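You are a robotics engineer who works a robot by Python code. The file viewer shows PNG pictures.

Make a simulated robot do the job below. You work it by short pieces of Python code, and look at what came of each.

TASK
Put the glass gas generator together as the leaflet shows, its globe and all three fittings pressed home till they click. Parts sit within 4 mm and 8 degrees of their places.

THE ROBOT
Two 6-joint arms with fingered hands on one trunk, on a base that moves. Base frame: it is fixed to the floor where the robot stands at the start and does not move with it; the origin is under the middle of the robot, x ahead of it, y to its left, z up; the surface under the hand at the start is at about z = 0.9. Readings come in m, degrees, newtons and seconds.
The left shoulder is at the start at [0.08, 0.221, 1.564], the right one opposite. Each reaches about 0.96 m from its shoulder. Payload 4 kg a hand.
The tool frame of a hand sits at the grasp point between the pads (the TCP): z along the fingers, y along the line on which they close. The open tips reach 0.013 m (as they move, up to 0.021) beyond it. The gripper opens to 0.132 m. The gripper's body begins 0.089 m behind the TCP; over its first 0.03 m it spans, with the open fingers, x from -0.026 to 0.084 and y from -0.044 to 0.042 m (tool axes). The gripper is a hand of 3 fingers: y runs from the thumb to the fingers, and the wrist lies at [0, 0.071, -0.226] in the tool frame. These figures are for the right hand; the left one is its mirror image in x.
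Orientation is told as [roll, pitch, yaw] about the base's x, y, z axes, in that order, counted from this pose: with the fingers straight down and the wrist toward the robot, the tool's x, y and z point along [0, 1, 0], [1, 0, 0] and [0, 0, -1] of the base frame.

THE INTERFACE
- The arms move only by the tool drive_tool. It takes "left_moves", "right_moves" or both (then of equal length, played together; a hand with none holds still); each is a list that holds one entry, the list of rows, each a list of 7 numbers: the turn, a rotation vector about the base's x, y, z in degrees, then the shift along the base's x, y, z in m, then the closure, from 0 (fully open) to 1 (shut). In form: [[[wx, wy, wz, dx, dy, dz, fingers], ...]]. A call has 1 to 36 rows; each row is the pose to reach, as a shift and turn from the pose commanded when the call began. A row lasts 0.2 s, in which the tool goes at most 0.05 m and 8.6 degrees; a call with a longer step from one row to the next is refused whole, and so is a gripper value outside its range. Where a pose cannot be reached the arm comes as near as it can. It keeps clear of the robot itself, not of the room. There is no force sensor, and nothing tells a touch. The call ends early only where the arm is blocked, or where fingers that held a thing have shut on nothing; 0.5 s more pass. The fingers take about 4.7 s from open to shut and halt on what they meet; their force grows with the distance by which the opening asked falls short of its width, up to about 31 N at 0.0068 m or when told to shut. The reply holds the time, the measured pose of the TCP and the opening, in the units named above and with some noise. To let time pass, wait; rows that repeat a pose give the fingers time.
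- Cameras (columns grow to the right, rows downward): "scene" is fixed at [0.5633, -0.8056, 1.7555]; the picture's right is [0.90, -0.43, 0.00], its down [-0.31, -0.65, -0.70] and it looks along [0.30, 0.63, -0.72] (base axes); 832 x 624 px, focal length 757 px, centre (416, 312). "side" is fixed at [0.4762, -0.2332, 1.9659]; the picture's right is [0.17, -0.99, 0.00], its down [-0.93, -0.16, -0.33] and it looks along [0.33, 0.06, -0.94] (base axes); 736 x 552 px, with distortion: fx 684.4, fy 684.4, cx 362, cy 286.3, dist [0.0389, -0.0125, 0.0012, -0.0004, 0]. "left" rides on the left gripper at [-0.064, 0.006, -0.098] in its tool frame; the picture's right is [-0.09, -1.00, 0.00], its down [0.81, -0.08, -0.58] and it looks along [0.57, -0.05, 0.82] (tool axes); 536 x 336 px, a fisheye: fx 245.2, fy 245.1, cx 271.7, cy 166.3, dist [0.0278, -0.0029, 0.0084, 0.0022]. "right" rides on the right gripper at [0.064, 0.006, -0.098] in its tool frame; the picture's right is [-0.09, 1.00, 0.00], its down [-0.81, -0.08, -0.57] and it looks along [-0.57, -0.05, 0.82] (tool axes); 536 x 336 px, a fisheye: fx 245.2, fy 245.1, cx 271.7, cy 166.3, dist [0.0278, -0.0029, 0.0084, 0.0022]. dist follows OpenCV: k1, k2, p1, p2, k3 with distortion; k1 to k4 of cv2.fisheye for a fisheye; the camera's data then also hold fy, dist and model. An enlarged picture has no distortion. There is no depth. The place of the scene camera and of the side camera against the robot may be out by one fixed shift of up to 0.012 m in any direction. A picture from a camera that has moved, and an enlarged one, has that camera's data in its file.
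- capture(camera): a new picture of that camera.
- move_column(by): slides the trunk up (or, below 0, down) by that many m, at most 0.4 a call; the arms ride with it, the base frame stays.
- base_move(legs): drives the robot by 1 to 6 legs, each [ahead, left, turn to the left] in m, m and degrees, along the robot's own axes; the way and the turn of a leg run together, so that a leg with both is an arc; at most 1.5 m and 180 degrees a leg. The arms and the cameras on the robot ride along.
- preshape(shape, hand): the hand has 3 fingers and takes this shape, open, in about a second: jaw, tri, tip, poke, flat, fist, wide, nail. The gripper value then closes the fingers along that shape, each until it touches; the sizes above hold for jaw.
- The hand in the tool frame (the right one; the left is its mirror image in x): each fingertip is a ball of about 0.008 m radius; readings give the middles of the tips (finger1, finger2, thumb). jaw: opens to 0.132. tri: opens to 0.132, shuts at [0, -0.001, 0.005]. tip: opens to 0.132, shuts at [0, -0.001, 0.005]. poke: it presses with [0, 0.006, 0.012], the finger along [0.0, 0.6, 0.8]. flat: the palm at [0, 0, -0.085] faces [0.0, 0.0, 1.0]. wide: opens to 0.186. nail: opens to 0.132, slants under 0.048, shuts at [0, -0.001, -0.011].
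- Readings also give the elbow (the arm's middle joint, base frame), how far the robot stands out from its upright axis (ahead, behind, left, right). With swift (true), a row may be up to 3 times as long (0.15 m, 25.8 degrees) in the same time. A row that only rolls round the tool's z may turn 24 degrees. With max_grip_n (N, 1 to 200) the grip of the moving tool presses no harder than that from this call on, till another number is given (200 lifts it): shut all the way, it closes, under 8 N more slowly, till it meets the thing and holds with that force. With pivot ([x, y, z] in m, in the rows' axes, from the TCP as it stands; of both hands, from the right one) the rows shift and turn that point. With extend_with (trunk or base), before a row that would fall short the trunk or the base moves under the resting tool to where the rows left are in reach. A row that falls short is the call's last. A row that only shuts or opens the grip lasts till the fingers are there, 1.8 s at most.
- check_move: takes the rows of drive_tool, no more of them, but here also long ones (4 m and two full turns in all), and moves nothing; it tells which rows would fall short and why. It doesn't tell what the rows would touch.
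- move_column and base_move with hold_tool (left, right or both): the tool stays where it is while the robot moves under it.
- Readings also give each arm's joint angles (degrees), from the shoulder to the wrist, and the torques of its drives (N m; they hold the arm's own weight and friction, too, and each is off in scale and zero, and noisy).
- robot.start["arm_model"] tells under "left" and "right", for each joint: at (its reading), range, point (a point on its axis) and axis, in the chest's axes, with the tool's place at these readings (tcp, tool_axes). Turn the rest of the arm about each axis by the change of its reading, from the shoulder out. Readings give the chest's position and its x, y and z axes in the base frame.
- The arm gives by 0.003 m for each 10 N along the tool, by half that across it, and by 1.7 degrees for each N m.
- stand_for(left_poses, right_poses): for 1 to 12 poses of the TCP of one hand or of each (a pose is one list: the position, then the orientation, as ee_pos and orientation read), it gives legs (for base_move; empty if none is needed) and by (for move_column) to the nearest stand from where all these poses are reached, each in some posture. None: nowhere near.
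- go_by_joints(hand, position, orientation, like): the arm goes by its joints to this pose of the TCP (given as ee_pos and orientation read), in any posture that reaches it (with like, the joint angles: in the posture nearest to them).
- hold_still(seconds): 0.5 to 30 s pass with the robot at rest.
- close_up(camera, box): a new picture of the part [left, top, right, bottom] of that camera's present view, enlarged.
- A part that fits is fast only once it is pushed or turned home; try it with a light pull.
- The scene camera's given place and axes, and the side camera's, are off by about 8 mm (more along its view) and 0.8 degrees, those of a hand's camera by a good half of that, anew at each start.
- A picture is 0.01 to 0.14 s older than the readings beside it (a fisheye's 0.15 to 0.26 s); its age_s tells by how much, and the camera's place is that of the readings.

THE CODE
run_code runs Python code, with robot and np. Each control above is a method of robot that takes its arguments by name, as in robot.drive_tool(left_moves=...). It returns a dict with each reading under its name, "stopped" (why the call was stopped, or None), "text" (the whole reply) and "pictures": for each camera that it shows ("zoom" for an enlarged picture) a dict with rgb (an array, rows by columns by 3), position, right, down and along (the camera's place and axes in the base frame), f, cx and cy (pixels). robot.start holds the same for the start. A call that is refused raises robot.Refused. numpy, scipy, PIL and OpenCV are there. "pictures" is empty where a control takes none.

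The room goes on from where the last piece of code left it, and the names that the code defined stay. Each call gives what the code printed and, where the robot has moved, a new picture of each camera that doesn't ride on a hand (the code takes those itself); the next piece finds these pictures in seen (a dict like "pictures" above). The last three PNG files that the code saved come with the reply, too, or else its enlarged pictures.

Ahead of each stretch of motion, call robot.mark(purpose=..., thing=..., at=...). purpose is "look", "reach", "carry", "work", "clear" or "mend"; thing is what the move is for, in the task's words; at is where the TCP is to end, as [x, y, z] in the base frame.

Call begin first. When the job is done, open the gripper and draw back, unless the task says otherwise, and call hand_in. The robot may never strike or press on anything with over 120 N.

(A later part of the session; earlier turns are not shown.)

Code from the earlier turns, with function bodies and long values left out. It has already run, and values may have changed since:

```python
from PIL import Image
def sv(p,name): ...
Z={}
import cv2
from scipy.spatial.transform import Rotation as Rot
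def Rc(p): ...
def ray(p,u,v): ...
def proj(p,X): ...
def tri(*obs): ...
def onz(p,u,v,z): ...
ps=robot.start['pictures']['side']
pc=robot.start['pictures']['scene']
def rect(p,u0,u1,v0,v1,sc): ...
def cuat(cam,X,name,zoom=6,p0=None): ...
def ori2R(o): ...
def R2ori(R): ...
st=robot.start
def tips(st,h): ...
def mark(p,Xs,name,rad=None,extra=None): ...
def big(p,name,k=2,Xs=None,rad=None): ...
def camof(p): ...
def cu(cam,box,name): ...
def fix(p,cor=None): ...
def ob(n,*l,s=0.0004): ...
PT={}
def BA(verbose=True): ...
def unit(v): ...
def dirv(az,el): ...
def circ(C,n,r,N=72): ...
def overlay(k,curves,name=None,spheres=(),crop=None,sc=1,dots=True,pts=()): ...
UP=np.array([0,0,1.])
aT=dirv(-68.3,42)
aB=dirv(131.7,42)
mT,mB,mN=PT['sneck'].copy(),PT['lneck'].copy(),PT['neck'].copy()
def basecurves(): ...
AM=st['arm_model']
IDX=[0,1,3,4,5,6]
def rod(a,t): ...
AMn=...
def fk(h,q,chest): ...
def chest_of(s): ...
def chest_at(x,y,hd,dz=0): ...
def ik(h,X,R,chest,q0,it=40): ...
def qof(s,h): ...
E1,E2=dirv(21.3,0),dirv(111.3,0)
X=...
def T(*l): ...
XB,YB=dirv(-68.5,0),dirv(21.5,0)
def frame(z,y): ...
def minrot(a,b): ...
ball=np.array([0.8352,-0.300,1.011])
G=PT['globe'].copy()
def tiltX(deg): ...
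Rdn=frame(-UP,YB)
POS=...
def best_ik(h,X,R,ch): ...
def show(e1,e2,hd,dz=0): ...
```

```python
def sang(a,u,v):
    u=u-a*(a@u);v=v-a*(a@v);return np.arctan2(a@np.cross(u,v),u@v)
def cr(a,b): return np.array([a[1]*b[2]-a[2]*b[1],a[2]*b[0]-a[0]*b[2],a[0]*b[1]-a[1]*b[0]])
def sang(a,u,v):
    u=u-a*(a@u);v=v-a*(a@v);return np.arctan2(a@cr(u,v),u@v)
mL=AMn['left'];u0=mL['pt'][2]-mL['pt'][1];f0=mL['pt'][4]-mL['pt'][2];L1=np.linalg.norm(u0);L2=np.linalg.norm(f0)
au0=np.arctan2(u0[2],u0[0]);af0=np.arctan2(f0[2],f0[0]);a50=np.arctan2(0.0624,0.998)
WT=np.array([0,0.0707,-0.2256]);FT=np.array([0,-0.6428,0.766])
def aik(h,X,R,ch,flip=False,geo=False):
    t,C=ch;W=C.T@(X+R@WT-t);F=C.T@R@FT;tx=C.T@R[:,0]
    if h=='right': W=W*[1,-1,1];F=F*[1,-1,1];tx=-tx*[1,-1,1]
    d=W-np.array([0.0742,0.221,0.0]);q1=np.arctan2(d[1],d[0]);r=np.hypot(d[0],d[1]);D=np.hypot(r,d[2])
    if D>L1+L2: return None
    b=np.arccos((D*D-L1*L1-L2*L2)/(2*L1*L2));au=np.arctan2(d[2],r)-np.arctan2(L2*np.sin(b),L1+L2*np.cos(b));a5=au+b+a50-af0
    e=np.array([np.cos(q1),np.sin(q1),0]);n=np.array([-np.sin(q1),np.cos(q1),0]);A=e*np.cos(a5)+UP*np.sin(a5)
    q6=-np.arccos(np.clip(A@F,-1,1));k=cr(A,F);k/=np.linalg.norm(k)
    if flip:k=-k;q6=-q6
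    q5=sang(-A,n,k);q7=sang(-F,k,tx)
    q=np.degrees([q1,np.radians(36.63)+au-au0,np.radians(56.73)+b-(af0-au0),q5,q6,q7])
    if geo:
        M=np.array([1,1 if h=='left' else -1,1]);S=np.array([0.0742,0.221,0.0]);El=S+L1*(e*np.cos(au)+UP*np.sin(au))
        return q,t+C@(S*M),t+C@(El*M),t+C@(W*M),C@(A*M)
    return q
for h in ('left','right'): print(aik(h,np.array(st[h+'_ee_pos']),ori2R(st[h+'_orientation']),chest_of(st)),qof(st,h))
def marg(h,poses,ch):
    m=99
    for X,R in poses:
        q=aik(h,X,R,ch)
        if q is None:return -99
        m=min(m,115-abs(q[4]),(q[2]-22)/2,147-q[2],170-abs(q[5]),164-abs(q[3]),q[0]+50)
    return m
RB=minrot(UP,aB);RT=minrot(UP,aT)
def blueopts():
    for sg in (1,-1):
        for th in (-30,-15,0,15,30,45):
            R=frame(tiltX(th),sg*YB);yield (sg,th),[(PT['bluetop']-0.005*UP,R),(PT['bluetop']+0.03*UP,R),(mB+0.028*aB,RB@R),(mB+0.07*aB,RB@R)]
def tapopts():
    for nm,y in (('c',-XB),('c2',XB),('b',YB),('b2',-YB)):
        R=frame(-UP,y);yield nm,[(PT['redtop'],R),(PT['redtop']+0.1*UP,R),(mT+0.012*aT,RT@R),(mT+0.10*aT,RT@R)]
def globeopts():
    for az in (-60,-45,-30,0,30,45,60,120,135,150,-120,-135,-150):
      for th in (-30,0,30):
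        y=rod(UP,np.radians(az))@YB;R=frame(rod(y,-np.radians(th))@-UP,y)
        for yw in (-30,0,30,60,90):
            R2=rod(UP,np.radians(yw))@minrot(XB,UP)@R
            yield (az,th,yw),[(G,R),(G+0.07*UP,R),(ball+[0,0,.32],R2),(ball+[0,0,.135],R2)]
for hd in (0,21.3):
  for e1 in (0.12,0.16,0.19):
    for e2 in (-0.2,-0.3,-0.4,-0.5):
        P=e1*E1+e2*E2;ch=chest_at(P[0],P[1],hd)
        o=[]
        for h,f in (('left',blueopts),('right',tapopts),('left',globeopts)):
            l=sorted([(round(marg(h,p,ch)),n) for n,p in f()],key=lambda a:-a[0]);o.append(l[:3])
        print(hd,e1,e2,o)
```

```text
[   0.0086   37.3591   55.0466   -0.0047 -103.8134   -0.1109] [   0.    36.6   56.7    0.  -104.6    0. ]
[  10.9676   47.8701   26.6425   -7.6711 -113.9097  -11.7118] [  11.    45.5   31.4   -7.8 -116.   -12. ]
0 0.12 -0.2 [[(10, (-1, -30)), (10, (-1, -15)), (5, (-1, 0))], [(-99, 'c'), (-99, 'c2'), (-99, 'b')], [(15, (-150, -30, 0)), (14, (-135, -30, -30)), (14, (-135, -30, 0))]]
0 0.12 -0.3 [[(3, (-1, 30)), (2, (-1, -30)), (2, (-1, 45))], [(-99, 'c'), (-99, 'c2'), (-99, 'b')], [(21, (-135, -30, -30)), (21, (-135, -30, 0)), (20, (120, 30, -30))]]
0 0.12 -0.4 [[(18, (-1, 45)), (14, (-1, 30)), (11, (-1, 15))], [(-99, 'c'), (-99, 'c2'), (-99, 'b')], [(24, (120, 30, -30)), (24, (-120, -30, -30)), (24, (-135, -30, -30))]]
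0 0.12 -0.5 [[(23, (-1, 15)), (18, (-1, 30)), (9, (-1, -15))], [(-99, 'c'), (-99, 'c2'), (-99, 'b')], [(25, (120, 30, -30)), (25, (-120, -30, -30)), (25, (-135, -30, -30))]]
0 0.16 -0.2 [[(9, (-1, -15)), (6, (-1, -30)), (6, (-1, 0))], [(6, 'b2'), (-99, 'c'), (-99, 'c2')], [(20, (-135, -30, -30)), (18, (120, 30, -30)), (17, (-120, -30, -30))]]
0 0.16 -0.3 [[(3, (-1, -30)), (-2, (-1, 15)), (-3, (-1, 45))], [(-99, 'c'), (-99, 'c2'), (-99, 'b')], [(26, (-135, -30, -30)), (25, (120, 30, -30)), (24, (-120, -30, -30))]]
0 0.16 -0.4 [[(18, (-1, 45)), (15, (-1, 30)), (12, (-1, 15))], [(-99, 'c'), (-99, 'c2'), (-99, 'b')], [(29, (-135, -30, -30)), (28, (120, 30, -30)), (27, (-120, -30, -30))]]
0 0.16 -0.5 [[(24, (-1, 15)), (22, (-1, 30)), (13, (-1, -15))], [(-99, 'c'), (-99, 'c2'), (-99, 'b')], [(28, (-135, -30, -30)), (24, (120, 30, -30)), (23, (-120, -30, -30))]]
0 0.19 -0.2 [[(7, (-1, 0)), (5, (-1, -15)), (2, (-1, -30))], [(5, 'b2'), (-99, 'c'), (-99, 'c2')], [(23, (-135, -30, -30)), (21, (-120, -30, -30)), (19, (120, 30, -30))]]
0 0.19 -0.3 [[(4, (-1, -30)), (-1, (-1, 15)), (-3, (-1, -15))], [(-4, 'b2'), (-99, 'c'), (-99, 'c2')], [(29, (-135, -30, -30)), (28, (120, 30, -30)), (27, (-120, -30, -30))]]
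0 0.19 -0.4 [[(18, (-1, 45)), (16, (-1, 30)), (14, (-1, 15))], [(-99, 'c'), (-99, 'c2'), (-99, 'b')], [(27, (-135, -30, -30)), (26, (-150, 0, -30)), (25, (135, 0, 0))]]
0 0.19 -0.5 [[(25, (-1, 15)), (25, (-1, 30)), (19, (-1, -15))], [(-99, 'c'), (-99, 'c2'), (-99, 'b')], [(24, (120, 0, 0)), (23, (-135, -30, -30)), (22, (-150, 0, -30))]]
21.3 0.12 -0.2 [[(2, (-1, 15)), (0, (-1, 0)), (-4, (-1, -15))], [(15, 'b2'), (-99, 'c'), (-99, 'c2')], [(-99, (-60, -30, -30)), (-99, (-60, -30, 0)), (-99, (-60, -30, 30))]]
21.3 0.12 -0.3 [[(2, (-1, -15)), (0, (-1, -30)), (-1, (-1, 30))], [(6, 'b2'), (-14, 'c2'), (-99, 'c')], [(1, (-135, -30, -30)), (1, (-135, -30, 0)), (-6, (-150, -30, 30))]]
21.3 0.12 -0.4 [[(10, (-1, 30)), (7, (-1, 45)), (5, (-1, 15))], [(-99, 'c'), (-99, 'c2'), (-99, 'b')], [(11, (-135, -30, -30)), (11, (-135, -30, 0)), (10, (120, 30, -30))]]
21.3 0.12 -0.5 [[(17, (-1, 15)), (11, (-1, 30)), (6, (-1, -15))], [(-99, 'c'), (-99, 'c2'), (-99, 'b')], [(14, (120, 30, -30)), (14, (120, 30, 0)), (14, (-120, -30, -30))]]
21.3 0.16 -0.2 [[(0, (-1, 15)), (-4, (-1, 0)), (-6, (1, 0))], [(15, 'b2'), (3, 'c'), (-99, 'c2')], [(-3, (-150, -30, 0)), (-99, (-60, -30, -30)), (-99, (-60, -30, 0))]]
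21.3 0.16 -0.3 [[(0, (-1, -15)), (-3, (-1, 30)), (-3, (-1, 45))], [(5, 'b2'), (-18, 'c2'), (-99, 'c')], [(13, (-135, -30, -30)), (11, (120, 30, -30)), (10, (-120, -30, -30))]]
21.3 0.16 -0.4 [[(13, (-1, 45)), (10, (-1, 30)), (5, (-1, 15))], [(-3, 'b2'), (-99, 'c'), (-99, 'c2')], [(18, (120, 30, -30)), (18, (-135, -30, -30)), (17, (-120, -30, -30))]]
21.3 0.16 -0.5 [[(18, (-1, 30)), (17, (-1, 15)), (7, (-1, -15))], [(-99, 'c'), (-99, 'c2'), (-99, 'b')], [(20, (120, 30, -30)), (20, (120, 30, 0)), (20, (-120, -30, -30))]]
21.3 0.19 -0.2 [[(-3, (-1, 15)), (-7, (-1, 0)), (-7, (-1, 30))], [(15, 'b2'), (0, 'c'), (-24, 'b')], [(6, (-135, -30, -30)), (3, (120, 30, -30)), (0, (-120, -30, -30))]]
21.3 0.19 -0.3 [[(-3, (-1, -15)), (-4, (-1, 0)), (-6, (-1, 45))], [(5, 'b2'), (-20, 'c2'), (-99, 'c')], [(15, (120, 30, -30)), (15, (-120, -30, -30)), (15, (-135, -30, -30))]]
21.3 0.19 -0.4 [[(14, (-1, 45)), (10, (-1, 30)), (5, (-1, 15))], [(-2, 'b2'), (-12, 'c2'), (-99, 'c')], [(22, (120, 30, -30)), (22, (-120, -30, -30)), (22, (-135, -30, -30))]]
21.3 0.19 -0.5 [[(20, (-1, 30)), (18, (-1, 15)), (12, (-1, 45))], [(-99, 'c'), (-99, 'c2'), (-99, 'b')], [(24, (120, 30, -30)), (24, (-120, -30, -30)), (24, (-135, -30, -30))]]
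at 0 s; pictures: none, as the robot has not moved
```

```python
def marg(h,poses,ch):
    m=99;pq=None
    for X,R in poses:
        q=aik(h,X,R,ch)
        if q is None:return -99
        m=min(m,115-abs(q[4]),(q[2]-20)/2,147-q[2],171-abs(q[5]),164-abs(q[3]),q[0]+60)
        if pq is not None and abs(q[5]-pq[5])>180: return -50
        pq=q
    return m
def tapopts():
    for nm,y,d in (('c',-XB,-0.001),('c2',XB,-0.001),('b2',-YB,0.038)):
        R=frame(-UP,y);yield nm,[(PT['redtop']+d*UP,R),(PT['redtop']+(d+0.04)*UP,R),(mT+(d+0.013)*aT,RT@R),(mT+0.10*aT,RT@R)]
def globeopts():
    for az in (-45,0,45,120,135,-120,-135,-150):
      for th in (-30,0,30):
        y=rod(UP,np.radians(az))@YB;R=frame(rod(y,-np.radians(th))@-UP,y)
        for yw in (-30,0,30,60):
            R2=rod(UP,np.radians(yw))@minrot(XB,UP)@R
            yield (az,th,yw),[(G,R),(ball+[0,0,.32],R2),(ball+[0,0,.135],R2)]
OB,OT,OG=list(blueopts()),list(tapopts()),list(globeopts())
for hd in (-15,0,21.3,40,55):
  ph=np.radians(abs(hd-21.3));e1m=0.467-0.025-(0.175*np.cos(ph)+0.185*np.sin(ph)+0.06)
  for e1 in (e1m,):
    for e2 in (-0.25,-0.3,-0.35,-0.4,-0.45,-0.5,-0.55,-0.6,-0.65):
        P=e1*E1+e2*E2;ch=chest_at(P[0],P[1],hd)
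        o=[]
        for h,f in (('left',OB),('right',OT),('left',OT),('left',OG)):
            l=sorted([(round(marg(h,p,ch)),n) for n,p in f],key=lambda a:-a[0]);o.append([a for a in l[:2] if a[0]>-20])
        print(hd,round(e1,3),e2,o)
```

```text
-15 0.131 -0.25 [[(4, (-1, -30)), (-2, (-1, -15))], [], [], [(28, (-135, -30, -30)), (28, (-135, -30, 0))]]
-15 0.131 -0.3 [[(8, (-1, 30)), (6, (-1, 45))], [], [], [(30, (-135, -30, -30)), (29, (120, 30, -30))]]
-15 0.131 -0.35 [[(19, (-1, 45)), (16, (-1, 30))], [], [], [(30, (-135, -30, -30)), (26, (120, 30, -30))]]
-15 0.131 -0.4 [[(21, (-1, 30)), (21, (-1, 45))], [], [(9, 'c')], [(27, (-135, -30, -30)), (26, (-150, -30, 60))]]
-15 0.131 -0.45 [[(25, (-1, 15)), (25, (-1, 30))], [], [(6, 'c')], [(26, (-135, -30, -30)), (23, (120, 0, 0))]]
-15 0.131 -0.5 [[(28, (-1, 15)), (21, (-1, 0))], [], [(2, 'c')], [(26, (-135, -30, -30)), (23, (120, 30, -30))]]
-15 0.131 -0.55 [[(26, (-1, 0)), (23, (-1, 15))], [], [(-1, 'c')], [(26, (-135, -30, -30)), (24, (120, 30, -30))]]
-15 0.131 -0.6 [[(25, (-1, 0)), (22, (-1, -15))], [], [(-4, 'c')], [(19, (120, 30, -30)), (18, (-135, -30, -30))]]
-15 0.131 -0.65 [[(25, (-1, -15)), (20, (-1, 0))], [], [(-6, 'c')], [(14, (135, 0, 30)), (13, (120, 0, 0))]]
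0 0.152 -0.25 [[(9, (-1, -30)), (5, (-1, -15))], [], [], [(23, (-135, -30, -30)), (23, (-135, -30, 0))]]
0 0.152 -0.3 [[(3, (-1, -30)), (-1, (-1, 15))], [], [], [(26, (-135, -30, -30)), (26, (-135, -30, 0))]]
0 0.152 -0.35 [[(11, (-1, 30)), (9, (-1, 45))], [], [], [(28, (-135, -30, -30)), (27, (120, 30, -30))]]
0 0.152 -0.4 [[(19, (-1, 45)), (16, (-1, 30))], [], [], [(29, (120, 30, -30)), (29, (-135, -30, -30))]]
0 0.152 -0.45 [[(21, (-1, 30)), (19, (-1, 15))], [], [(8, 'c')], [(29, (-135, -30, -30)), (27, (120, 30, -30))]]
0 0.152 -0.5 [[(25, (-1, 15)), (23, (-1, 30))], [], [(7, 'c')], [(29, (-135, -30, -30)), (26, (120, 30, -30))]]
0 0.152 -0.55 [[(25, (-1, 15)), (19, (-1, 0))], [], [(4, 'c')], [(29, (-135, -30, -30)), (26, (120, 30, -30))]]
0 0.152 -0.6 [[(24, (-1, 0)), (21, (-1, 15))], [], [(0, 'c')], [(26, (120, 30, -30)), (26, (-135, -30, -30))]]
0 0.152 -0.65 [[(22, (-1, 0)), (20, (-1, -15))], [], [(-3, 'c')], [(20, (120, 30, -30)), (19, (-135, -30, -30))]]
21.3 0.207 -0.25 [[(5, (-1, 0)), (1, (-1, -15))], [(-2, 'c')], [], [(17, (-135, -30, -30)), (16, (120, 30, -30))]]
21.3 0.207 -0.3 [[(3, (-1, -15)), (1, (-1, -30))], [(-4, 'c')], [], [(21, (-135, -30, -30)), (20, (120, 30, -30))]]
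21.3 0.207 -0.35 [[(3, (-1, 30)), (2, (-1, -30))], [(-18, 'c2')], [], [(24, (-135, -30, -30)), (23, (120, 30, -30))]]
21.3 0.207 -0.4 [[(13, (-1, 45)), (11, (-1, 30))], [(-13, 'c2')], [], [(26, (-135, -30, -30)), (25, (120, 30, -30))]]
21.3 0.207 -0.45 [[(20, (-1, 45)), (16, (-1, 30))], [], [], [(27, (120, 30, -30)), (27, (-135, -30, -30))]]
21.3 0.207 -0.5 [[(21, (-1, 30)), (19, (-1, 15))], [], [(5, 'c')], [(27, (120, 30, -30)), (27, (-120, -30, -30))]]
21.3 0.207 -0.55 [[(25, (-1, 15)), (20, (-1, 30))], [], [(8, 'c')], [(28, (120, 30, -30)), (28, (-120, -30, -30))]]
21.3 0.207 -0.6 [[(23, (-1, 15)), (18, (-1, 0))], [], [(5, 'c')], [(27, (120, 30, -30)), (26, (-135, -30, -30))]]
21.3 0.207 -0.65 [[(23, (-1, 0)), (18, (-1, 15))], [], [(1, 'c')], [(26, (120, 30, -30)), (25, (-135, -30, -30))]]
40 0.157 -0.25 [[(-3, (-1, 0)), (-7, (-1, -15))], [(-1, 'c')], [], []]
40 0.157 -0.3 [[(0, (-1, 30)), (-2, (-1, 0))], [(-3, 'c')], [], []]
40 0.157 -0.35 [[(6, (-1, 30)), (-2, (-1, -15))], [(-5, 'c')], [], []]
40 0.157 -0.4 [[(12, (-1, 30)), (4, (-1, 15))], [(-18, 'c2')], [], []]
40 0.157 -0.45 [[(11, (-1, 15)), (11, (-1, 30))], [(-13, 'c2')], [], [(-1, (-135, -30, -30)), (-1, (-135, -30, 0))]]
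40 0.157 -0.5 [[(15, (-1, 15)), (3, (-1, 30))], [(-8, 'c2')], [], [(4, (120, 30, -30)), (4, (120, 30, 0))]]
40 0.157 -0.55 [[(10, (-1, 15)), (1, (-1, 0))], [], [], [(5, (120, 30, -30)), (5, (120, 30, 0))]]
40 0.157 -0.6 [[(9, (-1, 0)), (-2, (-1, 15))], [], [], [(4, (120, 30, -30)), (4, (120, 30, 0))]]
40 0.157 -0.65 [[(5, (-1, 0)), (-2, (-1, -15))], [], [], [(1, (135, 30, -30)), (1, (135, 30, 0))]]
55 0.134 -0.25 [[], [(1, 'c')], [], []]
55 0.134 -0.3 [[(-3, (-1, 15)), (-7, (-1, 0))], [(-2, 'c')], [], []]
55 0.134 -0.35 [[], [(-5, 'c')], [], []]
55 0.134 -0.4 [[(-4, (-1, -15))], [(-7, 'c')], [], []]
55 0.134 -0.45 [[], [(-19, 'c2')], [], []]
55 0.134 -0.5 [[], [(-14, 'c2')], [], []]
55 0.134 -0.55 [[], [(-9, 'c2')], [], []]
55 0.134 -0.6 [[], [], [], []]
55 0.134 -0.65 [[], [], [], []]
at 0 s; pictures: none, as the robot has not moved
```

```python
def funopts():
    for az in range(60,301,15):
        for th in (-30,-15,0,15,30):
            y=dirv(az,0);R=frame(rod(y,-np.radians(th))@-UP,y)
            yield (az,th),[(PT['funtop']-0.005*UP,R),(ball+[0,0,.31],R),(ball+[0,0,.35],R)]
OF=list(funopts())
for hd,e1,e2 in ((0,0.14,-0.47),(0,0.14,-0.51),(-8,0.12,-0.48)):
    P=e1*E1+e2*E2;ch=chest_at(P[0],P[1],hd);print('STAND',P,hd)
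    for n,p in OB+OT:
        m=marg('left',p,ch)
        if m>-3: print(n,round(m),[np.round(aik('left',*x,ch)).astype(int).tolist() for x in p])
    for f in (OG,OF):
        for n,p in sorted(f,key=lambda a:-marg('left',a[1],ch))[:4]:
            print(n,round(marg('left',p,ch)),[np.round(aik('left',*x,ch)).astype(int).tolist() for x in p])
    print([(n,round(marg('left',p,ch))) for n,p in OF if abs(n[1])<20 and marg('left',p,ch)>0])
```

```text
STAND [ 0.3012 -0.387   0.    ] 0
(-1, 15) 21 [[53, 11, 80, 34, -64, 147], [53, 11, 86, 33, -69, 150], [15, -20, 94, 95, -30, 138], [22, -23, 101, 87, -37, 145]]
(-1, 30) 23 [[58, 17, 68, 48, -70, 143], [58, 16, 75, 46, -74, 148], [21, -15, 80, 115, -46, 126], [28, -18, 88, 106, -51, 135]]
(-1, 45) 15 [[62, 25, 49, 60, -74, 139], [62, 22, 59, 58, -78, 145], [22, -7, 62, 128, -63, 121], [29, -11, 72, 120, -64, 129]]
c 10 [[39, 16, 72, 39, -100, 75], [39, 15, 80, 40, -105, 79], [-30, 38, 55, -5, -99, 141], [-34, 50, 43, -5, -99, 145]]
(120, 30, -30) 28 [[18, 11, 77, 27, -46, 101], [13, 1, 119, 99, -60, 141], [13, -3, 92, 114, -69, 107]]
(-135, -30, -30) 28 [[21, 11, 76, -17, -41, -116], [12, 0, 115, 68, -71, -97], [12, -2, 86, 81, -63, -130]]
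(-120, -30, -30) 27 [[17, 11, 77, -33, -50, -91], [13, 2, 120, 59, -83, -80], [13, -3, 93, 67, -68, -108]]
(-150, 0, -30) 22 [[14, 24, 64, -28, -57, -134], [13, 15, 109, 67, -89, -120], [13, 9, 85, 70, -77, -148]]
(150, 30) 4 [[10, -7, 113, 8, -58, 128], [-30, 24, 126, -24, -105, 153], [-30, 30, 127, -24, -111, 151]]
(135, 30) 4 [[16, -8, 113, 25, -64, 106], [-27, 22, 131, -10, -105, 144], [-27, 28, 132, -10, -111, 143]]
(165, 30) 3 [[4, -5, 110, -10, -58, 151], [-32, 27, 120, -36, -107, 163], [-32, 32, 121, -37, -112, 159]]
(120, 30) 2 [[21, -7, 112, 37, -74, 87], [-22, 20, 134, 6, -106, 135], [-22, 26, 135, 6, -113, 135]]
[]
STAND [ 0.3157 -0.4243  0.    ] 0
(-1, 0) 9 [[50, 10, 83, 22, -58, 145], [51, 9, 89, 21, -64, 148], [16, -23, 105, 61, -26, 162], [23, -26, 111, 60, -34, 161]]
(-1, 15) 25 [[57, 15, 75, 36, -65, 142], [57, 14, 81, 35, -70, 146], [25, -20, 94, 92, -39, 138], [33, -22, 101, 86, -47, 144]]
(-1, 30) 20 [[62, 22, 61, 49, -71, 139], [62, 20, 69, 47, -75, 144], [30, -14, 80, 108, -54, 130], [37, -17, 88, 101, -59, 138]]
(-1, 45) 9 [[65, 32, 37, 60, -74, 133], [65, 28, 50, 59, -79, 141], [31, -6, 61, 121, -69, 125], [38, -10, 71, 114, -71, 133]]
c 8 [[44, 18, 69, 38, -102, 71], [44, 18, 76, 39, -107, 75], [-28, 31, 66, -5, -104, 138], [-31, 42, 57, -5, -106, 142]]
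(-135, -30, -30) 28 [[26, 12, 76, -11, -40, -123], [19, -1, 116, 71, -77, -99], [19, -2, 87, 81, -69, -131]]
(120, 30, -30) 28 [[23, 11, 77, 31, -48, 95], [19, 0, 119, 102, -65, 142], [19, -4, 92, 113, -75, 110]]
(-120, -30, -30) 27 [[22, 11, 77, -29, -47, -97], [19, 1, 120, 63, -88, -82], [19, -4, 94, 68, -74, -111]]
(-150, 0, -30) 21 [[18, 23, 65, -25, -55, -138], [18, 14, 110, 69, -93, -122], [18, 8, 86, 71, -82, -150]]
(150, 30) 2 [[16, -8, 114, 14, -59, 120], [-26, 21, 132, -21, -107, 150], [-26, 27, 133, -22, -113, 148]]
(165, 30) 2 [[11, -6, 112, -4, -57, 144], [-29, 24, 126, -34, -108, 159], [-29, 30, 127, -35, -113, 156]]
(135, 30) 1 [[23, -8, 114, 29, -67, 99], [-22, 19, 137, -6, -107, 141], [-22, 25, 137, -7, -114, 141]]
(180, 30) 0 [[7, -2, 108, -20, -61, 165], [-30, 28, 120, -44, -111, 168], [-30, 33, 120, -46, -115, 164]]
[]
STAND [ 0.2862 -0.4036  0.    ] -8
(-1, 0) 8 [[58, 9, 84, 21, -58, 146], [58, 9, 90, 20, -64, 148], [22, -24, 105, 59, -24, 163], [29, -26, 111, 59, -33, 162]]
(-1, 15) 25 [[64, 14, 76, 36, -65, 143], [64, 13, 82, 34, -70, 146], [31, -20, 95, 92, -38, 138], [39, -23, 101, 86, -45, 144]]
(-1, 30) 21 [[69, 20, 63, 48, -71, 140], [69, 19, 70, 47, -75, 145], [37, -15, 81, 109, -53, 129], [44, -18, 88, 102, -58, 137]]
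(-1, 45) 10 [[73, 30, 41, 60, -75, 134], [73, 27, 53, 59, -79, 142], [38, -7, 62, 122, -68, 124], [45, -11, 71, 115, -70, 133]]
c 8 [[51, 17, 70, 38, -102, 72], [51, 17, 78, 39, -107, 76], [-20, 32, 65, -5, -103, 139], [-24, 43, 56, -5, -105, 143]]
(-135, -30, -30) 28 [[33, 11, 77, -12, -40, -122], [26, -1, 117, 71, -76, -99], [26, -3, 87, 81, -68, -130]]
(120, 30, -30) 27 [[30, 10, 77, 30, -48, 96], [26, 0, 120, 101, -64, 142], [26, -4, 93, 113, -74, 110]]
(-120, -30, -30) 26 [[29, 10, 77, -30, -48, -96], [26, 1, 121, 62, -87, -82], [26, -4, 94, 68, -73, -111]]
(-135, -30, 60) 22 [[33, 11, 77, -12, -40, -122], [-34, -9, 125, -77, -86, 25], [-34, -11, 95, -80, -80, 56]]
(150, 30) 2 [[23, -8, 114, 13, -59, 122], [-19, 21, 132, -22, -107, 151], [-19, 28, 132, -23, -113, 148]]
(165, 30) 2 [[18, -6, 112, -5, -58, 145], [-22, 25, 126, -34, -108, 160], [-22, 30, 126, -36, -113, 156]]
(135, 30) 1 [[29, -9, 114, 29, -66, 100], [-15, 19, 136, -7, -107, 142], [-15, 26, 137, -8, -114, 141]]
(180, 30) 0 [[13, -3, 108, -21, -62, 166], [-22, 28, 119, -45, -111, 169], [-22, 33, 120, -46, -115, 164]]
[]
at 0 s; pictures: none, as the robot has not moved
```

```python
def funopts():
    for az in range(0,360,15):
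        for th in (-75,-60,-45,-30,-15,0,15,30,45,60,75):
            y=dirv(az,0);R=frame(rod(y,-np.radians(th))@-UP,y)
            yield (az,th),[(PT['funtop']-0.01*UP,R),(ball+[0,0,.305],R),(ball+[0,0,.34],R)]
OF=list(funopts())
for hd,e1,e2 in ((0,0.14,-0.47),(0,0.11,-0.49)):
    P=e1*E1+e2*E2;ch=chest_at(P[0],P[1],hd,0.0);print('STAND',P,hd)
    for n,p in OB+OT[:1]:
        m=marg('left',p,ch)
        if m>-90: print(n,round(m),[np.round(aik('left',*x,ch)).astype(int).tolist() for x in p])
    for h in ('left','right'):
      for t in (0,15,30,45,60,75):
        for n,p in sorted([a for a in OF if abs(a[0][1])==t],key=lambda a:-marg(h,a[1],ch))[:2]:
            if marg(h,p,ch)>-20:print(h,n,round(marg(h,p,ch)),[np.round(aik(h,*x,ch)).astype(int).tolist() for x in p])
```

```text
STAND [ 0.3012 -0.387   0.    ] 0
(1, -30) -9 [[28, 27, 53, -31, -118, -1], [28, 25, 62, -33, -124, -5], [-1, 0, 100, 26, -115, 30], [2, -3, 108, 26, -121, 28]]
(1, -15) -11 [[34, 27, 56, -22, -120, -12], [34, 26, 64, -24, -126, -15], [7, -3, 99, 35, -111, 15], [11, -5, 107, 35, -118, 14]]
(1, 0) -12 [[40, 30, 52, -13, -120, -21], [40, 29, 60, -15, -127, -23], [14, -4, 94, 44, -110, 0], [19, -6, 101, 44, -117, 0]]
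(1, 15) -12 [[45, 37, 40, -5, -119, -30], [45, 34, 51, -5, -127, -31], [20, -1, 84, 52, -111, -16], [24, -4, 91, 52, -117, -15]]
(-1, -30) -50 [[31, 2, 87, -23, -45, 169], [31, 2, 94, -21, -51, 166], [-16, -17, 110, -35, -45, -118], [-12, -21, 118, -29, -46, -126]]
(-1, -15) -50 [[38, 4, 89, 0, -50, 158], [38, 3, 95, 0, -56, 158], [-5, -21, 109, -13, -27, -131], [0, -25, 117, -2, -29, -143]]
(-1, 0) -7 [[46, 7, 87, 18, -57, 151], [46, 7, 92, 17, -63, 153], [6, -22, 104, 47, -18, 178], [12, -26, 111, 50, -26, 173]]
(-1, 15) 21 [[53, 11, 80, 34, -64, 147], [53, 11, 86, 33, -69, 150], [15, -20, 94, 95, -30, 138], [22, -23, 101, 87, -37, 145]]
(-1, 30) 23 [[58, 17, 68, 48, -70, 143], [58, 16, 75, 46, -74, 148], [21, -15, 80, 115, -46, 126], [28, -18, 88, 106, -51, 135]]
(-1, 45) 15 [[62, 25, 49, 60, -74, 139], [62, 22, 59, 58, -78, 145], [22, -7, 62, 128, -63, 121], [29, -11, 72, 120, -64, 129]]
c 10 [[39, 16, 72, 39, -100, 75], [39, 15, 80, 40, -105, 79], [-30, 38, 55, -5, -99, 141], [-34, 50, 43, -5, -99, 145]]
left (150, 0) -4 [[22, 6, 103, 31, -82, 131], [-14, 29, 124, 11, -114, 172], [-14, 34, 124, 12, -119, 173]]
left (135, 0) -5 [[23, 8, 100, 37, -90, 118], [-12, 30, 122, 23, -115, 164], [-12, 35, 122, 24, -120, 166]]
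left (165, 15) -1 [[12, -1, 109, 8, -67, 147], [-25, 28, 123, -19, -111, 171], [-25, 33, 123, -20, -116, 169]]
left (150, 15) -1 [[16, -1, 109, 20, -71, 128], [-22, 27, 126, -7, -111, 162], [-22, 32, 126, -7, -116, 161]]
left (150, 30) 6 [[10, -7, 112, 8, -57, 128], [-30, 23, 126, -24, -104, 154], [-30, 28, 127, -24, -109, 151]]
left (135, 30) 5 [[16, -8, 113, 25, -63, 105], [-27, 21, 131, -10, -104, 144], [-27, 26, 132, -10, -110, 143]]
left (150, 45) 15 [[3, -12, 110, -9, -42, 134], [-37, 19, 125, -38, -96, 149], [-37, 24, 126, -39, -100, 145]]
left (135, 45) 14 [[11, -15, 113, 19, -44, 100], [-34, 15, 132, -24, -93, 138], [-34, 20, 133, -25, -98, 136]]
left (150, 60) 18 [[-3, -14, 105, -38, -30, 152], [-42, 15, 121, -52, -86, 147], [-42, 18, 123, -52, -90, 142]]
left (135, 60) 15 [[7, -19, 108, 14, -23, 96], [-40, 8, 130, -38, -80, 136], [-40, 12, 132, -37, -85, 132]]
left (135, 75) 16 [[3, -20, 100, -29, -2, 128], [-44, 2, 126, -52, -67, 139], [-44, 6, 129, -50, -71, 133]]
left (270, -75) 12 [[12, -21, 101, -85, -29, -9], [-41, -2, 131, -76, -91, -50], [-41, 1, 135, -76, -93, -56]]
right (240, 0) 4 [[-51, 50, 33, 9, -43, 166], [-31, 37, 107, 19, -107, 162], [-31, 41, 107, 20, -111, 164]]
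right (255, 0) 1 [[-49, 52, 28, 23, -46, 143], [-29, 38, 105, 29, -110, 152], [-29, 42, 105, 30, -114, 155]]
right (195, 15) 7 [[-51, 43, 44, -17, -48, -131], [-30, 34, 112, 1, -103, -159], [-30, 38, 112, 1, -108, -158]]
right (180, 15) 6 [[-53, 43, 43, -29, -54, -111], [-33, 33, 113, -11, -105, -148], [-33, 37, 114, -11, -109, -149]]
right (195, 30) 13 [[-47, 36, 53, -1, -40, -137], [-24, 30, 114, 17, -97, -151], [-24, 34, 114, 17, -102, -150]]
right (180, 30) 10 [[-50, 34, 57, -20, -45, -111], [-27, 28, 118, 3, -98, -140], [-27, 32, 119, 3, -103, -140]]
right (195, 45) 17 [[-43, 32, 54, 20, -31, -147], [-18, 25, 114, 31, -89, -146], [-18, 29, 115, 31, -93, -144]]
right (180, 45) 13 [[-47, 27, 61, -11, -32, -110], [-21, 21, 121, 16, -87, -134], [-21, 26, 122, 16, -92, -133]]
right (180, 60) 16 [[-44, 24, 59, 6, -15, -117], [-16, 15, 121, 28, -73, -132], [-16, 19, 123, 28, -78, -129]]
right (315, -60) 14 [[-46, 23, 61, 64, -44, 35], [-18, 13, 123, 61, -94, 70], [-18, 17, 125, 62, -97, 75]]
right (315, -75) 14 [[-46, 21, 53, 91, -39, -1], [-17, 5, 123, 68, -81, 52], [-17, 8, 126, 67, -84, 57]]
right (330, -75) 11 [[-40, 28, 43, 88, -59, -6], [-12, 12, 114, 80, -96, 45], [-12, 15, 117, 81, -97, 51]]
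STAND [ 0.2805 -0.4166  0.    ] 0
(1, -30) -7 [[30, 35, 39, -31, -112, 1], [30, 32, 50, -33, -119, -4], [3, 3, 97, 25, -116, 25], [7, 1, 104, 25, -122, 24]]
(1, -15) -6 [[35, 36, 42, -22, -114, -11], [35, 33, 52, -24, -121, -14], [10, 1, 95, 34, -113, 11], [15, -1, 102, 34, -120, 11]]
(1, 0) -6 [[41, 40, 35, -13, -113, -20], [41, 37, 47, -14, -121, -23], [17, 1, 89, 43, -112, -3], [22, -1, 96, 43, -119, -3]]
(-1, -30) -50 [[33, 7, 81, -21, -43, 167], [33, 7, 87, -19, -49, 164], [-9, -15, 108, -28, -42, -127], [-4, -19, 116, -22, -44, -136]]
(-1, -15) -50 [[40, 9, 82, 1, -49, 156], [40, 9, 88, 1, -55, 156], [1, -18, 107, 1, -27, -146], [7, -22, 114, 10, -31, -157]]
(-1, 0) 2 [[47, 12, 79, 19, -56, 149], [47, 12, 85, 18, -62, 152], [12, -18, 101, 54, -23, 169], [18, -21, 108, 55, -31, 168]]
(-1, 15) 22 [[53, 17, 71, 35, -62, 145], [53, 17, 78, 33, -67, 149], [20, -16, 91, 92, -35, 140], [27, -19, 98, 85, -41, 147]]
(-1, 30) 19 [[58, 24, 57, 49, -67, 141], [58, 22, 66, 47, -72, 146], [25, -10, 77, 111, -49, 129], [31, -13, 85, 104, -54, 137]]
(-1, 45) 6 [[62, 35, 32, 62, -70, 132], [62, 30, 47, 59, -75, 141], [26, -2, 57, 125, -65, 123], [33, -6, 67, 118, -67, 131]]
c 11 [[40, 22, 63, 38, -98, 72], [40, 21, 71, 39, -104, 77], [-27, 38, 54, -5, -98, 138], [-30, 50, 42, -5, -98, 142]]
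left (150, 0) -2 [[24, 10, 97, 32, -83, 129], [-9, 30, 121, 14, -113, 170], [-9, 35, 121, 15, -117, 171]]
left (135, 0) -4 [[25, 13, 94, 37, -91, 116], [-7, 31, 119, 26, -115, 161], [-7, 36, 119, 27, -119, 163]]
left (165, 15) 0 [[16, 3, 105, 10, -67, 143], [-20, 29, 122, -16, -110, 169], [-20, 34, 122, -16, -115, 167]]
left (150, 15) 0 [[19, 3, 105, 22, -72, 125], [-17, 28, 124, -3, -110, 160], [-17, 33, 124, -3, -115, 159]]
left (150, 30) 7 [[14, -3, 108, 11, -58, 123], [-25, 24, 125, -20, -103, 151], [-25, 29, 126, -20, -108, 149]]
left (165, 30) 6 [[9, -1, 106, -6, -57, 146], [-27, 27, 120, -32, -105, 161], [-27, 31, 120, -33, -109, 158]]
left (150, 45) 17 [[8, -8, 107, -3, -42, 126], [-32, 19, 124, -34, -94, 146], [-32, 24, 126, -35, -98, 143]]
left (135, 45) 14 [[16, -10, 109, 24, -46, 94], [-28, 15, 132, -19, -91, 135], [-28, 20, 133, -20, -97, 133]]
left (150, 60) 23 [[2, -11, 102, -28, -27, 141], [-37, 14, 121, -48, -83, 144], [-37, 18, 123, -48, -87, 140]]
left (135, 60) 14 [[12, -15, 105, 25, -25, 84], [-34, 8, 130, -33, -78, 133], [-34, 12, 133, -32, -83, 130]]
left (135, 75) 17 [[9, -16, 97, 66, -6, 33], [-38, 2, 127, -47, -63, 135], [-38, 5, 130, -45, -68, 130]]
left (285, -75) 14 [[5, -15, 96, -82, -51, -8], [-39, 5, 123, -84, -101, -47], [-39, 8, 126, -85, -101, -53]]
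right (180, 30) 10 [[-50, 43, 41, -24, -39, -106], [-29, 31, 112, 1, -94, -139], [-29, 35, 112, 1, -99, -139]]
right (285, -30) 7 [[-53, 43, 41, 25, -40, 103], [-32, 30, 114, 31, -102, 114], [-32, 34, 114, 31, -106, 117]]
right (180, 45) 13 [[-47, 35, 48, -14, -27, -107], [-24, 25, 115, 14, -84, -133], [-24, 29, 116, 14, -89, -132]]
right (300, -45) 9 [[-51, 34, 51, 41, -38, 72], [-28, 22, 119, 42, -96, 93], [-28, 26, 120, 42, -100, 97]]
right (315, -60) 13 [[-47, 30, 48, 69, -42, 29], [-21, 17, 118, 59, -91, 69], [-21, 20, 120, 59, -94, 74]]
right (180, 60) 13 [[-45, 32, 45, 5, -10, -116], [-19, 18, 115, 26, -71, -130], [-19, 22, 117, 25, -75, -128]]
right (165, 75) 11 [[-49, 29, 41, -118, -17, 22], [-23, 7, 120, 15, -50, -112], [-23, 10, 123, 14, -56, -110]]
right (315, -75) 9 [[-47, 30, 39, 98, -39, -10], [-20, 9, 118, 66, -79, 51], [-20, 12, 120, 65, -81, 57]]
at 0 s; pictures: none, as the robot has not moved
```

```python
p=fix('right0');print('bin',onz(p,78,110,0),onz(p,75,125,0))
print('leg',onz(fix(ps),597,398,0),onz(fix(ps),597,398,0)@E1,onz(fix(pc),237,555,0),onz(fix(pc),237,555,0)@E1)
for s in np.linspace(0,1,6):
    print(s,aik('left',np.array(st['left_ee_pos']),ori2R(st['left_orientation']),chest_at(0.295*s,-0.41*s,0)))
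# blue stopper model overlay
bt=PT['bluetop']
def box(C,ax,h,N=12):
    out=[]
    for i in range(3):
        j,k=(i+1)%3,(i+2)%3
        for a in (-1,1):
            for b in (-1,1): out.append(C+np.outer(np.linspace(-1,1,N)*h[i],ax[i])+a*h[j]*ax[j]+b*h[k]*ax[k])
    return out
cv=box(bt-0.010*UP,[XB,YB,UP],[0.012,0.004,0.010])+[circ(bt-0.020*UP,UP,0.0105,40),circ(bt-0.032*UP,UP,0.009,40),circ(bt-0.032*UP,UP,0.015,40)]
a=overlay('c_t1',cv,crop=[280,230,430,420],sc=3);b=overlay('s_t2',cv,crop=[70,260,250,450],sc=3);c=overlay('l_b',cv,crop=[250,330,720,900])
Image.fromarray(np.hstack([a,b,c])).save('o1.png')
```

```text
bin [-0.5161 -0.5442  0.    ] [-0.5932 -0.6292  0.    ]
leg [ 0.9067 -0.8279  0.    ] 0.5440011183466679 [0.5063 0.1697 0.    ] 0.533305191442819
0.0 [   0.0086   37.3591   55.0466   -0.0047 -103.8134   -0.1109]
0.2 [   8.5955   27.0877   72.2319   -1.7787 -110.595    -9.1615]
0.4 [  18.7251   20.7131   82.0572   -3.8999 -113.5496  -20.0546]
0.6000000000000001 [  30.0674   17.548    86.6654   -6.1136 -114.0227  -32.1906]
0.8 [  41.8671   17.6068   86.5398   -8.0637 -112.5402  -44.5308]
1.0 [  53.1732   20.8901   81.6701   -9.4748 -109.2908  -55.9012]
at 0 s; pictures: o1.png
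```

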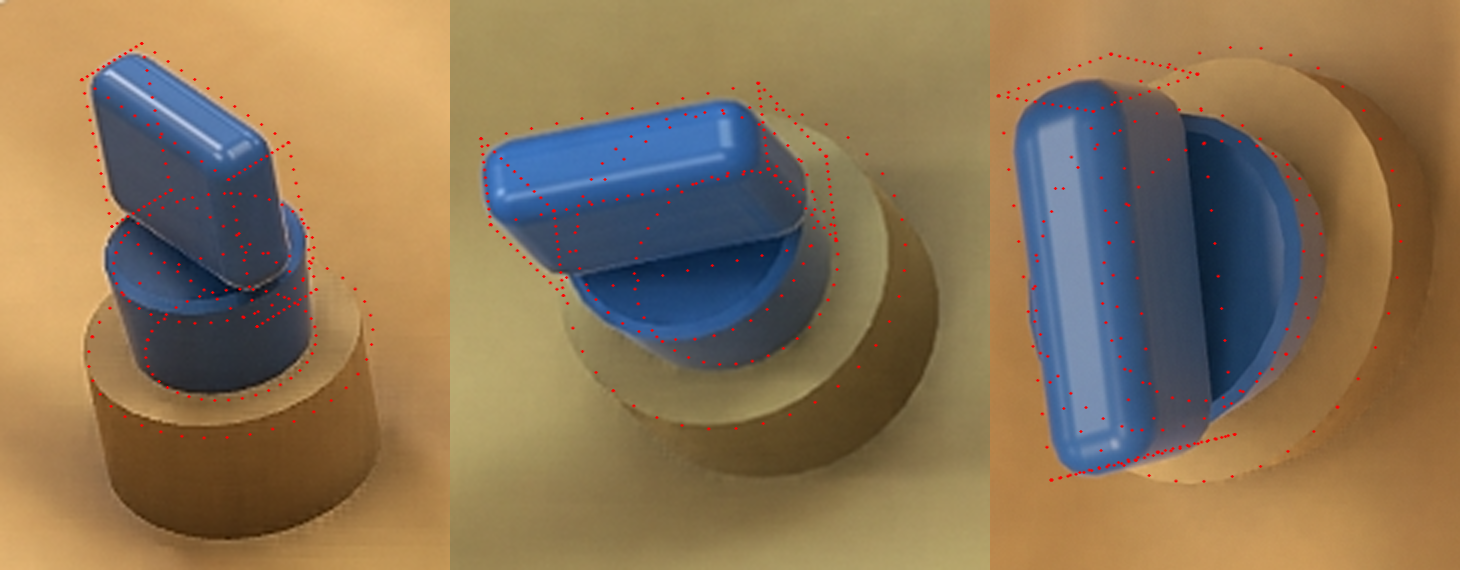

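```python
robot.mark(purpose='reach',thing='blue stopper',at=[0.743,0.165,0.954])
r=robot.base_move(legs=[[0.295,-0.41,0]],hold_tool='left')
print(r['text']);S=r
```

```text
time: 10.7
left_ee_pos: [0.7323, 0.2175, 1.0344]
left_orientation: [0.0, -28.5, -0.8]
left_opening: 0.132
left_shape: jaw
left_fingertips: [[-0.0113, 0.074, 0.0053], [0.0118, 0.074, 0.0044], [0.0, -0.0744, 0.0043]]
left_joint angles: [53.5, 20.8, 0.0, 82.2, -9.6, -109.5, -56.2]
left_joint torques: [0.63, 16.8, -1.3, 10.5, -0.12, -0.3, 0.03]
left_elbow: [0.4768, -0.0532, 1.2261]
right_ee_pos: [0.9068, -0.7552, 0.9867]
right_orientation: [-0.2, 0.3, -0.8]
right_opening: 0.1316
right_shape: jaw
right_fingertips: [[0.0124, 0.0744, 0.0048], [-0.0122, 0.0739, 0.0052], [0.0002, -0.0755, 0.0041]]
right_joint angles: [11.0, 45.9, 0.0, 30.5, -7.8, -115.7, -11.9]
right_joint torques: [0.42, 19.01, -0.27, 8.26, 0.13, -0.41, -0.44]
right_elbow: [0.6598, -0.6897, 1.3311]
trunk travel left (down, up): [-0.816, 0.024]
robot x, y, heading: [0.2943, -0.4102, -0.9]
stands out: [0.752, 0.29, 0.686, 0.384]
chest position: [0.296, -0.4071, 1.5637]
chest axes: [[0.9999, -0.0131, -0.0028], [0.0131, 0.9999, -0.001], [0.0028, 0.0009, 1.0]]
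at 11 s; pictures: scene, side
```

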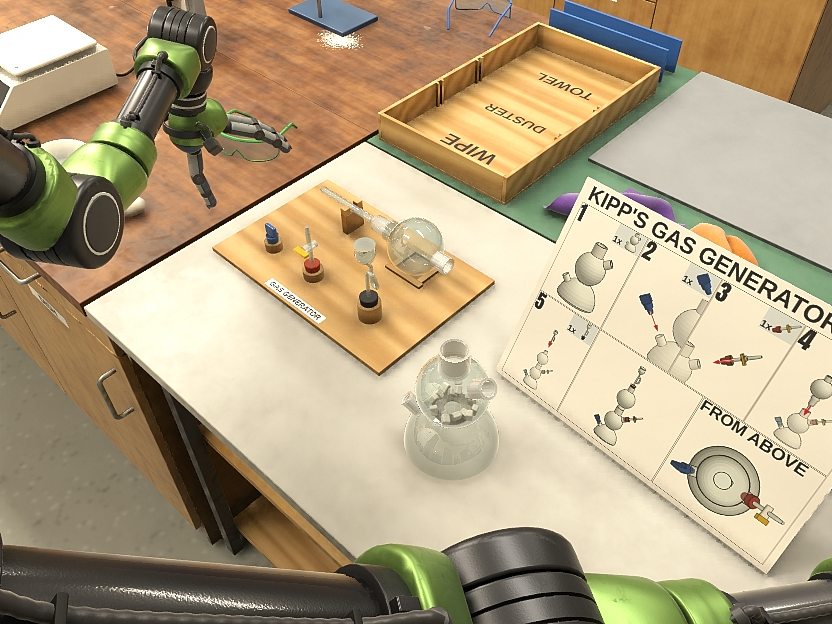

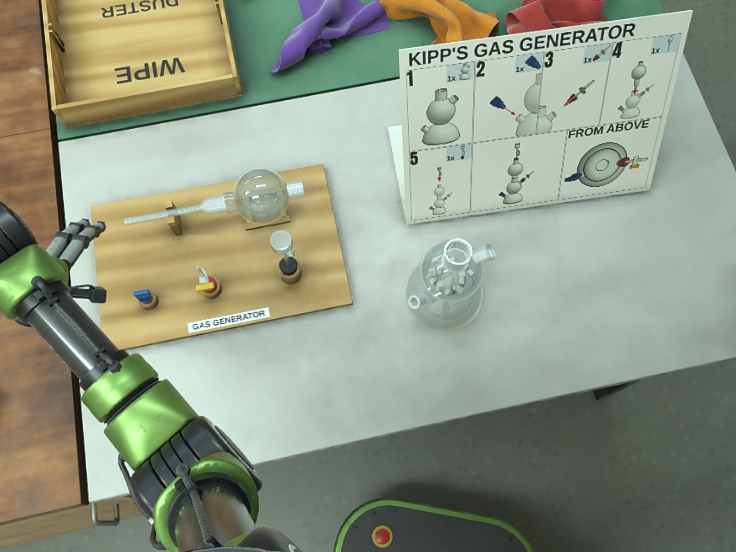

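```python
def cuat(cam,X,name,zoom=6,k=1):
    p0={'side':ps,'scene':pc}.get(cam)
    if p0 is None: p0=robot.capture(camera=cam)['pictures'][cam];p0['cam']=cam
    h,w=p0['rgb'].shape[:2]
    u,v=proj(fix(p0),np.array(X,float))[0]
    bw,bh=w/zoom,h/zoom
    l=np.clip(u-bw/2,0,w-bw);t=np.clip(v-bh/2,0,h-bh)
    r=robot.close_up(camera=cam,box=[int(round(x)) for x in (l,t,l+bw,t+bh)]);p=r['pictures']['zoom'];p['cam']=cam;Z[name]=p
    if k!=1: return big(p,name,k)
    sv(p,name+'.png');return p
tl=tips(S,'left')
cuat('scene',tl.mean(0),'c_lt2',5);cuat('side',S['left_ee_pos'],'s_lt2',4)
p=cu('left',[130,0,450,200],'l_a2');big(p,'l_a2')
overlay('c_lt2',[],'o1',[(x,0.008) for x in tl]);overlay('s_lt2',[],'o2',[(x,0.008) for x in tl])
overlay('l_a2',[],'o3',[(x,0.008) for x in tl],pts=[PT[n] for n in ('trayNL','trayFL','lab1','lab2','post1','post2','bluetop')]);
```

```text
at 11 s; pictures: o1.png, o2.png, o3.png
```

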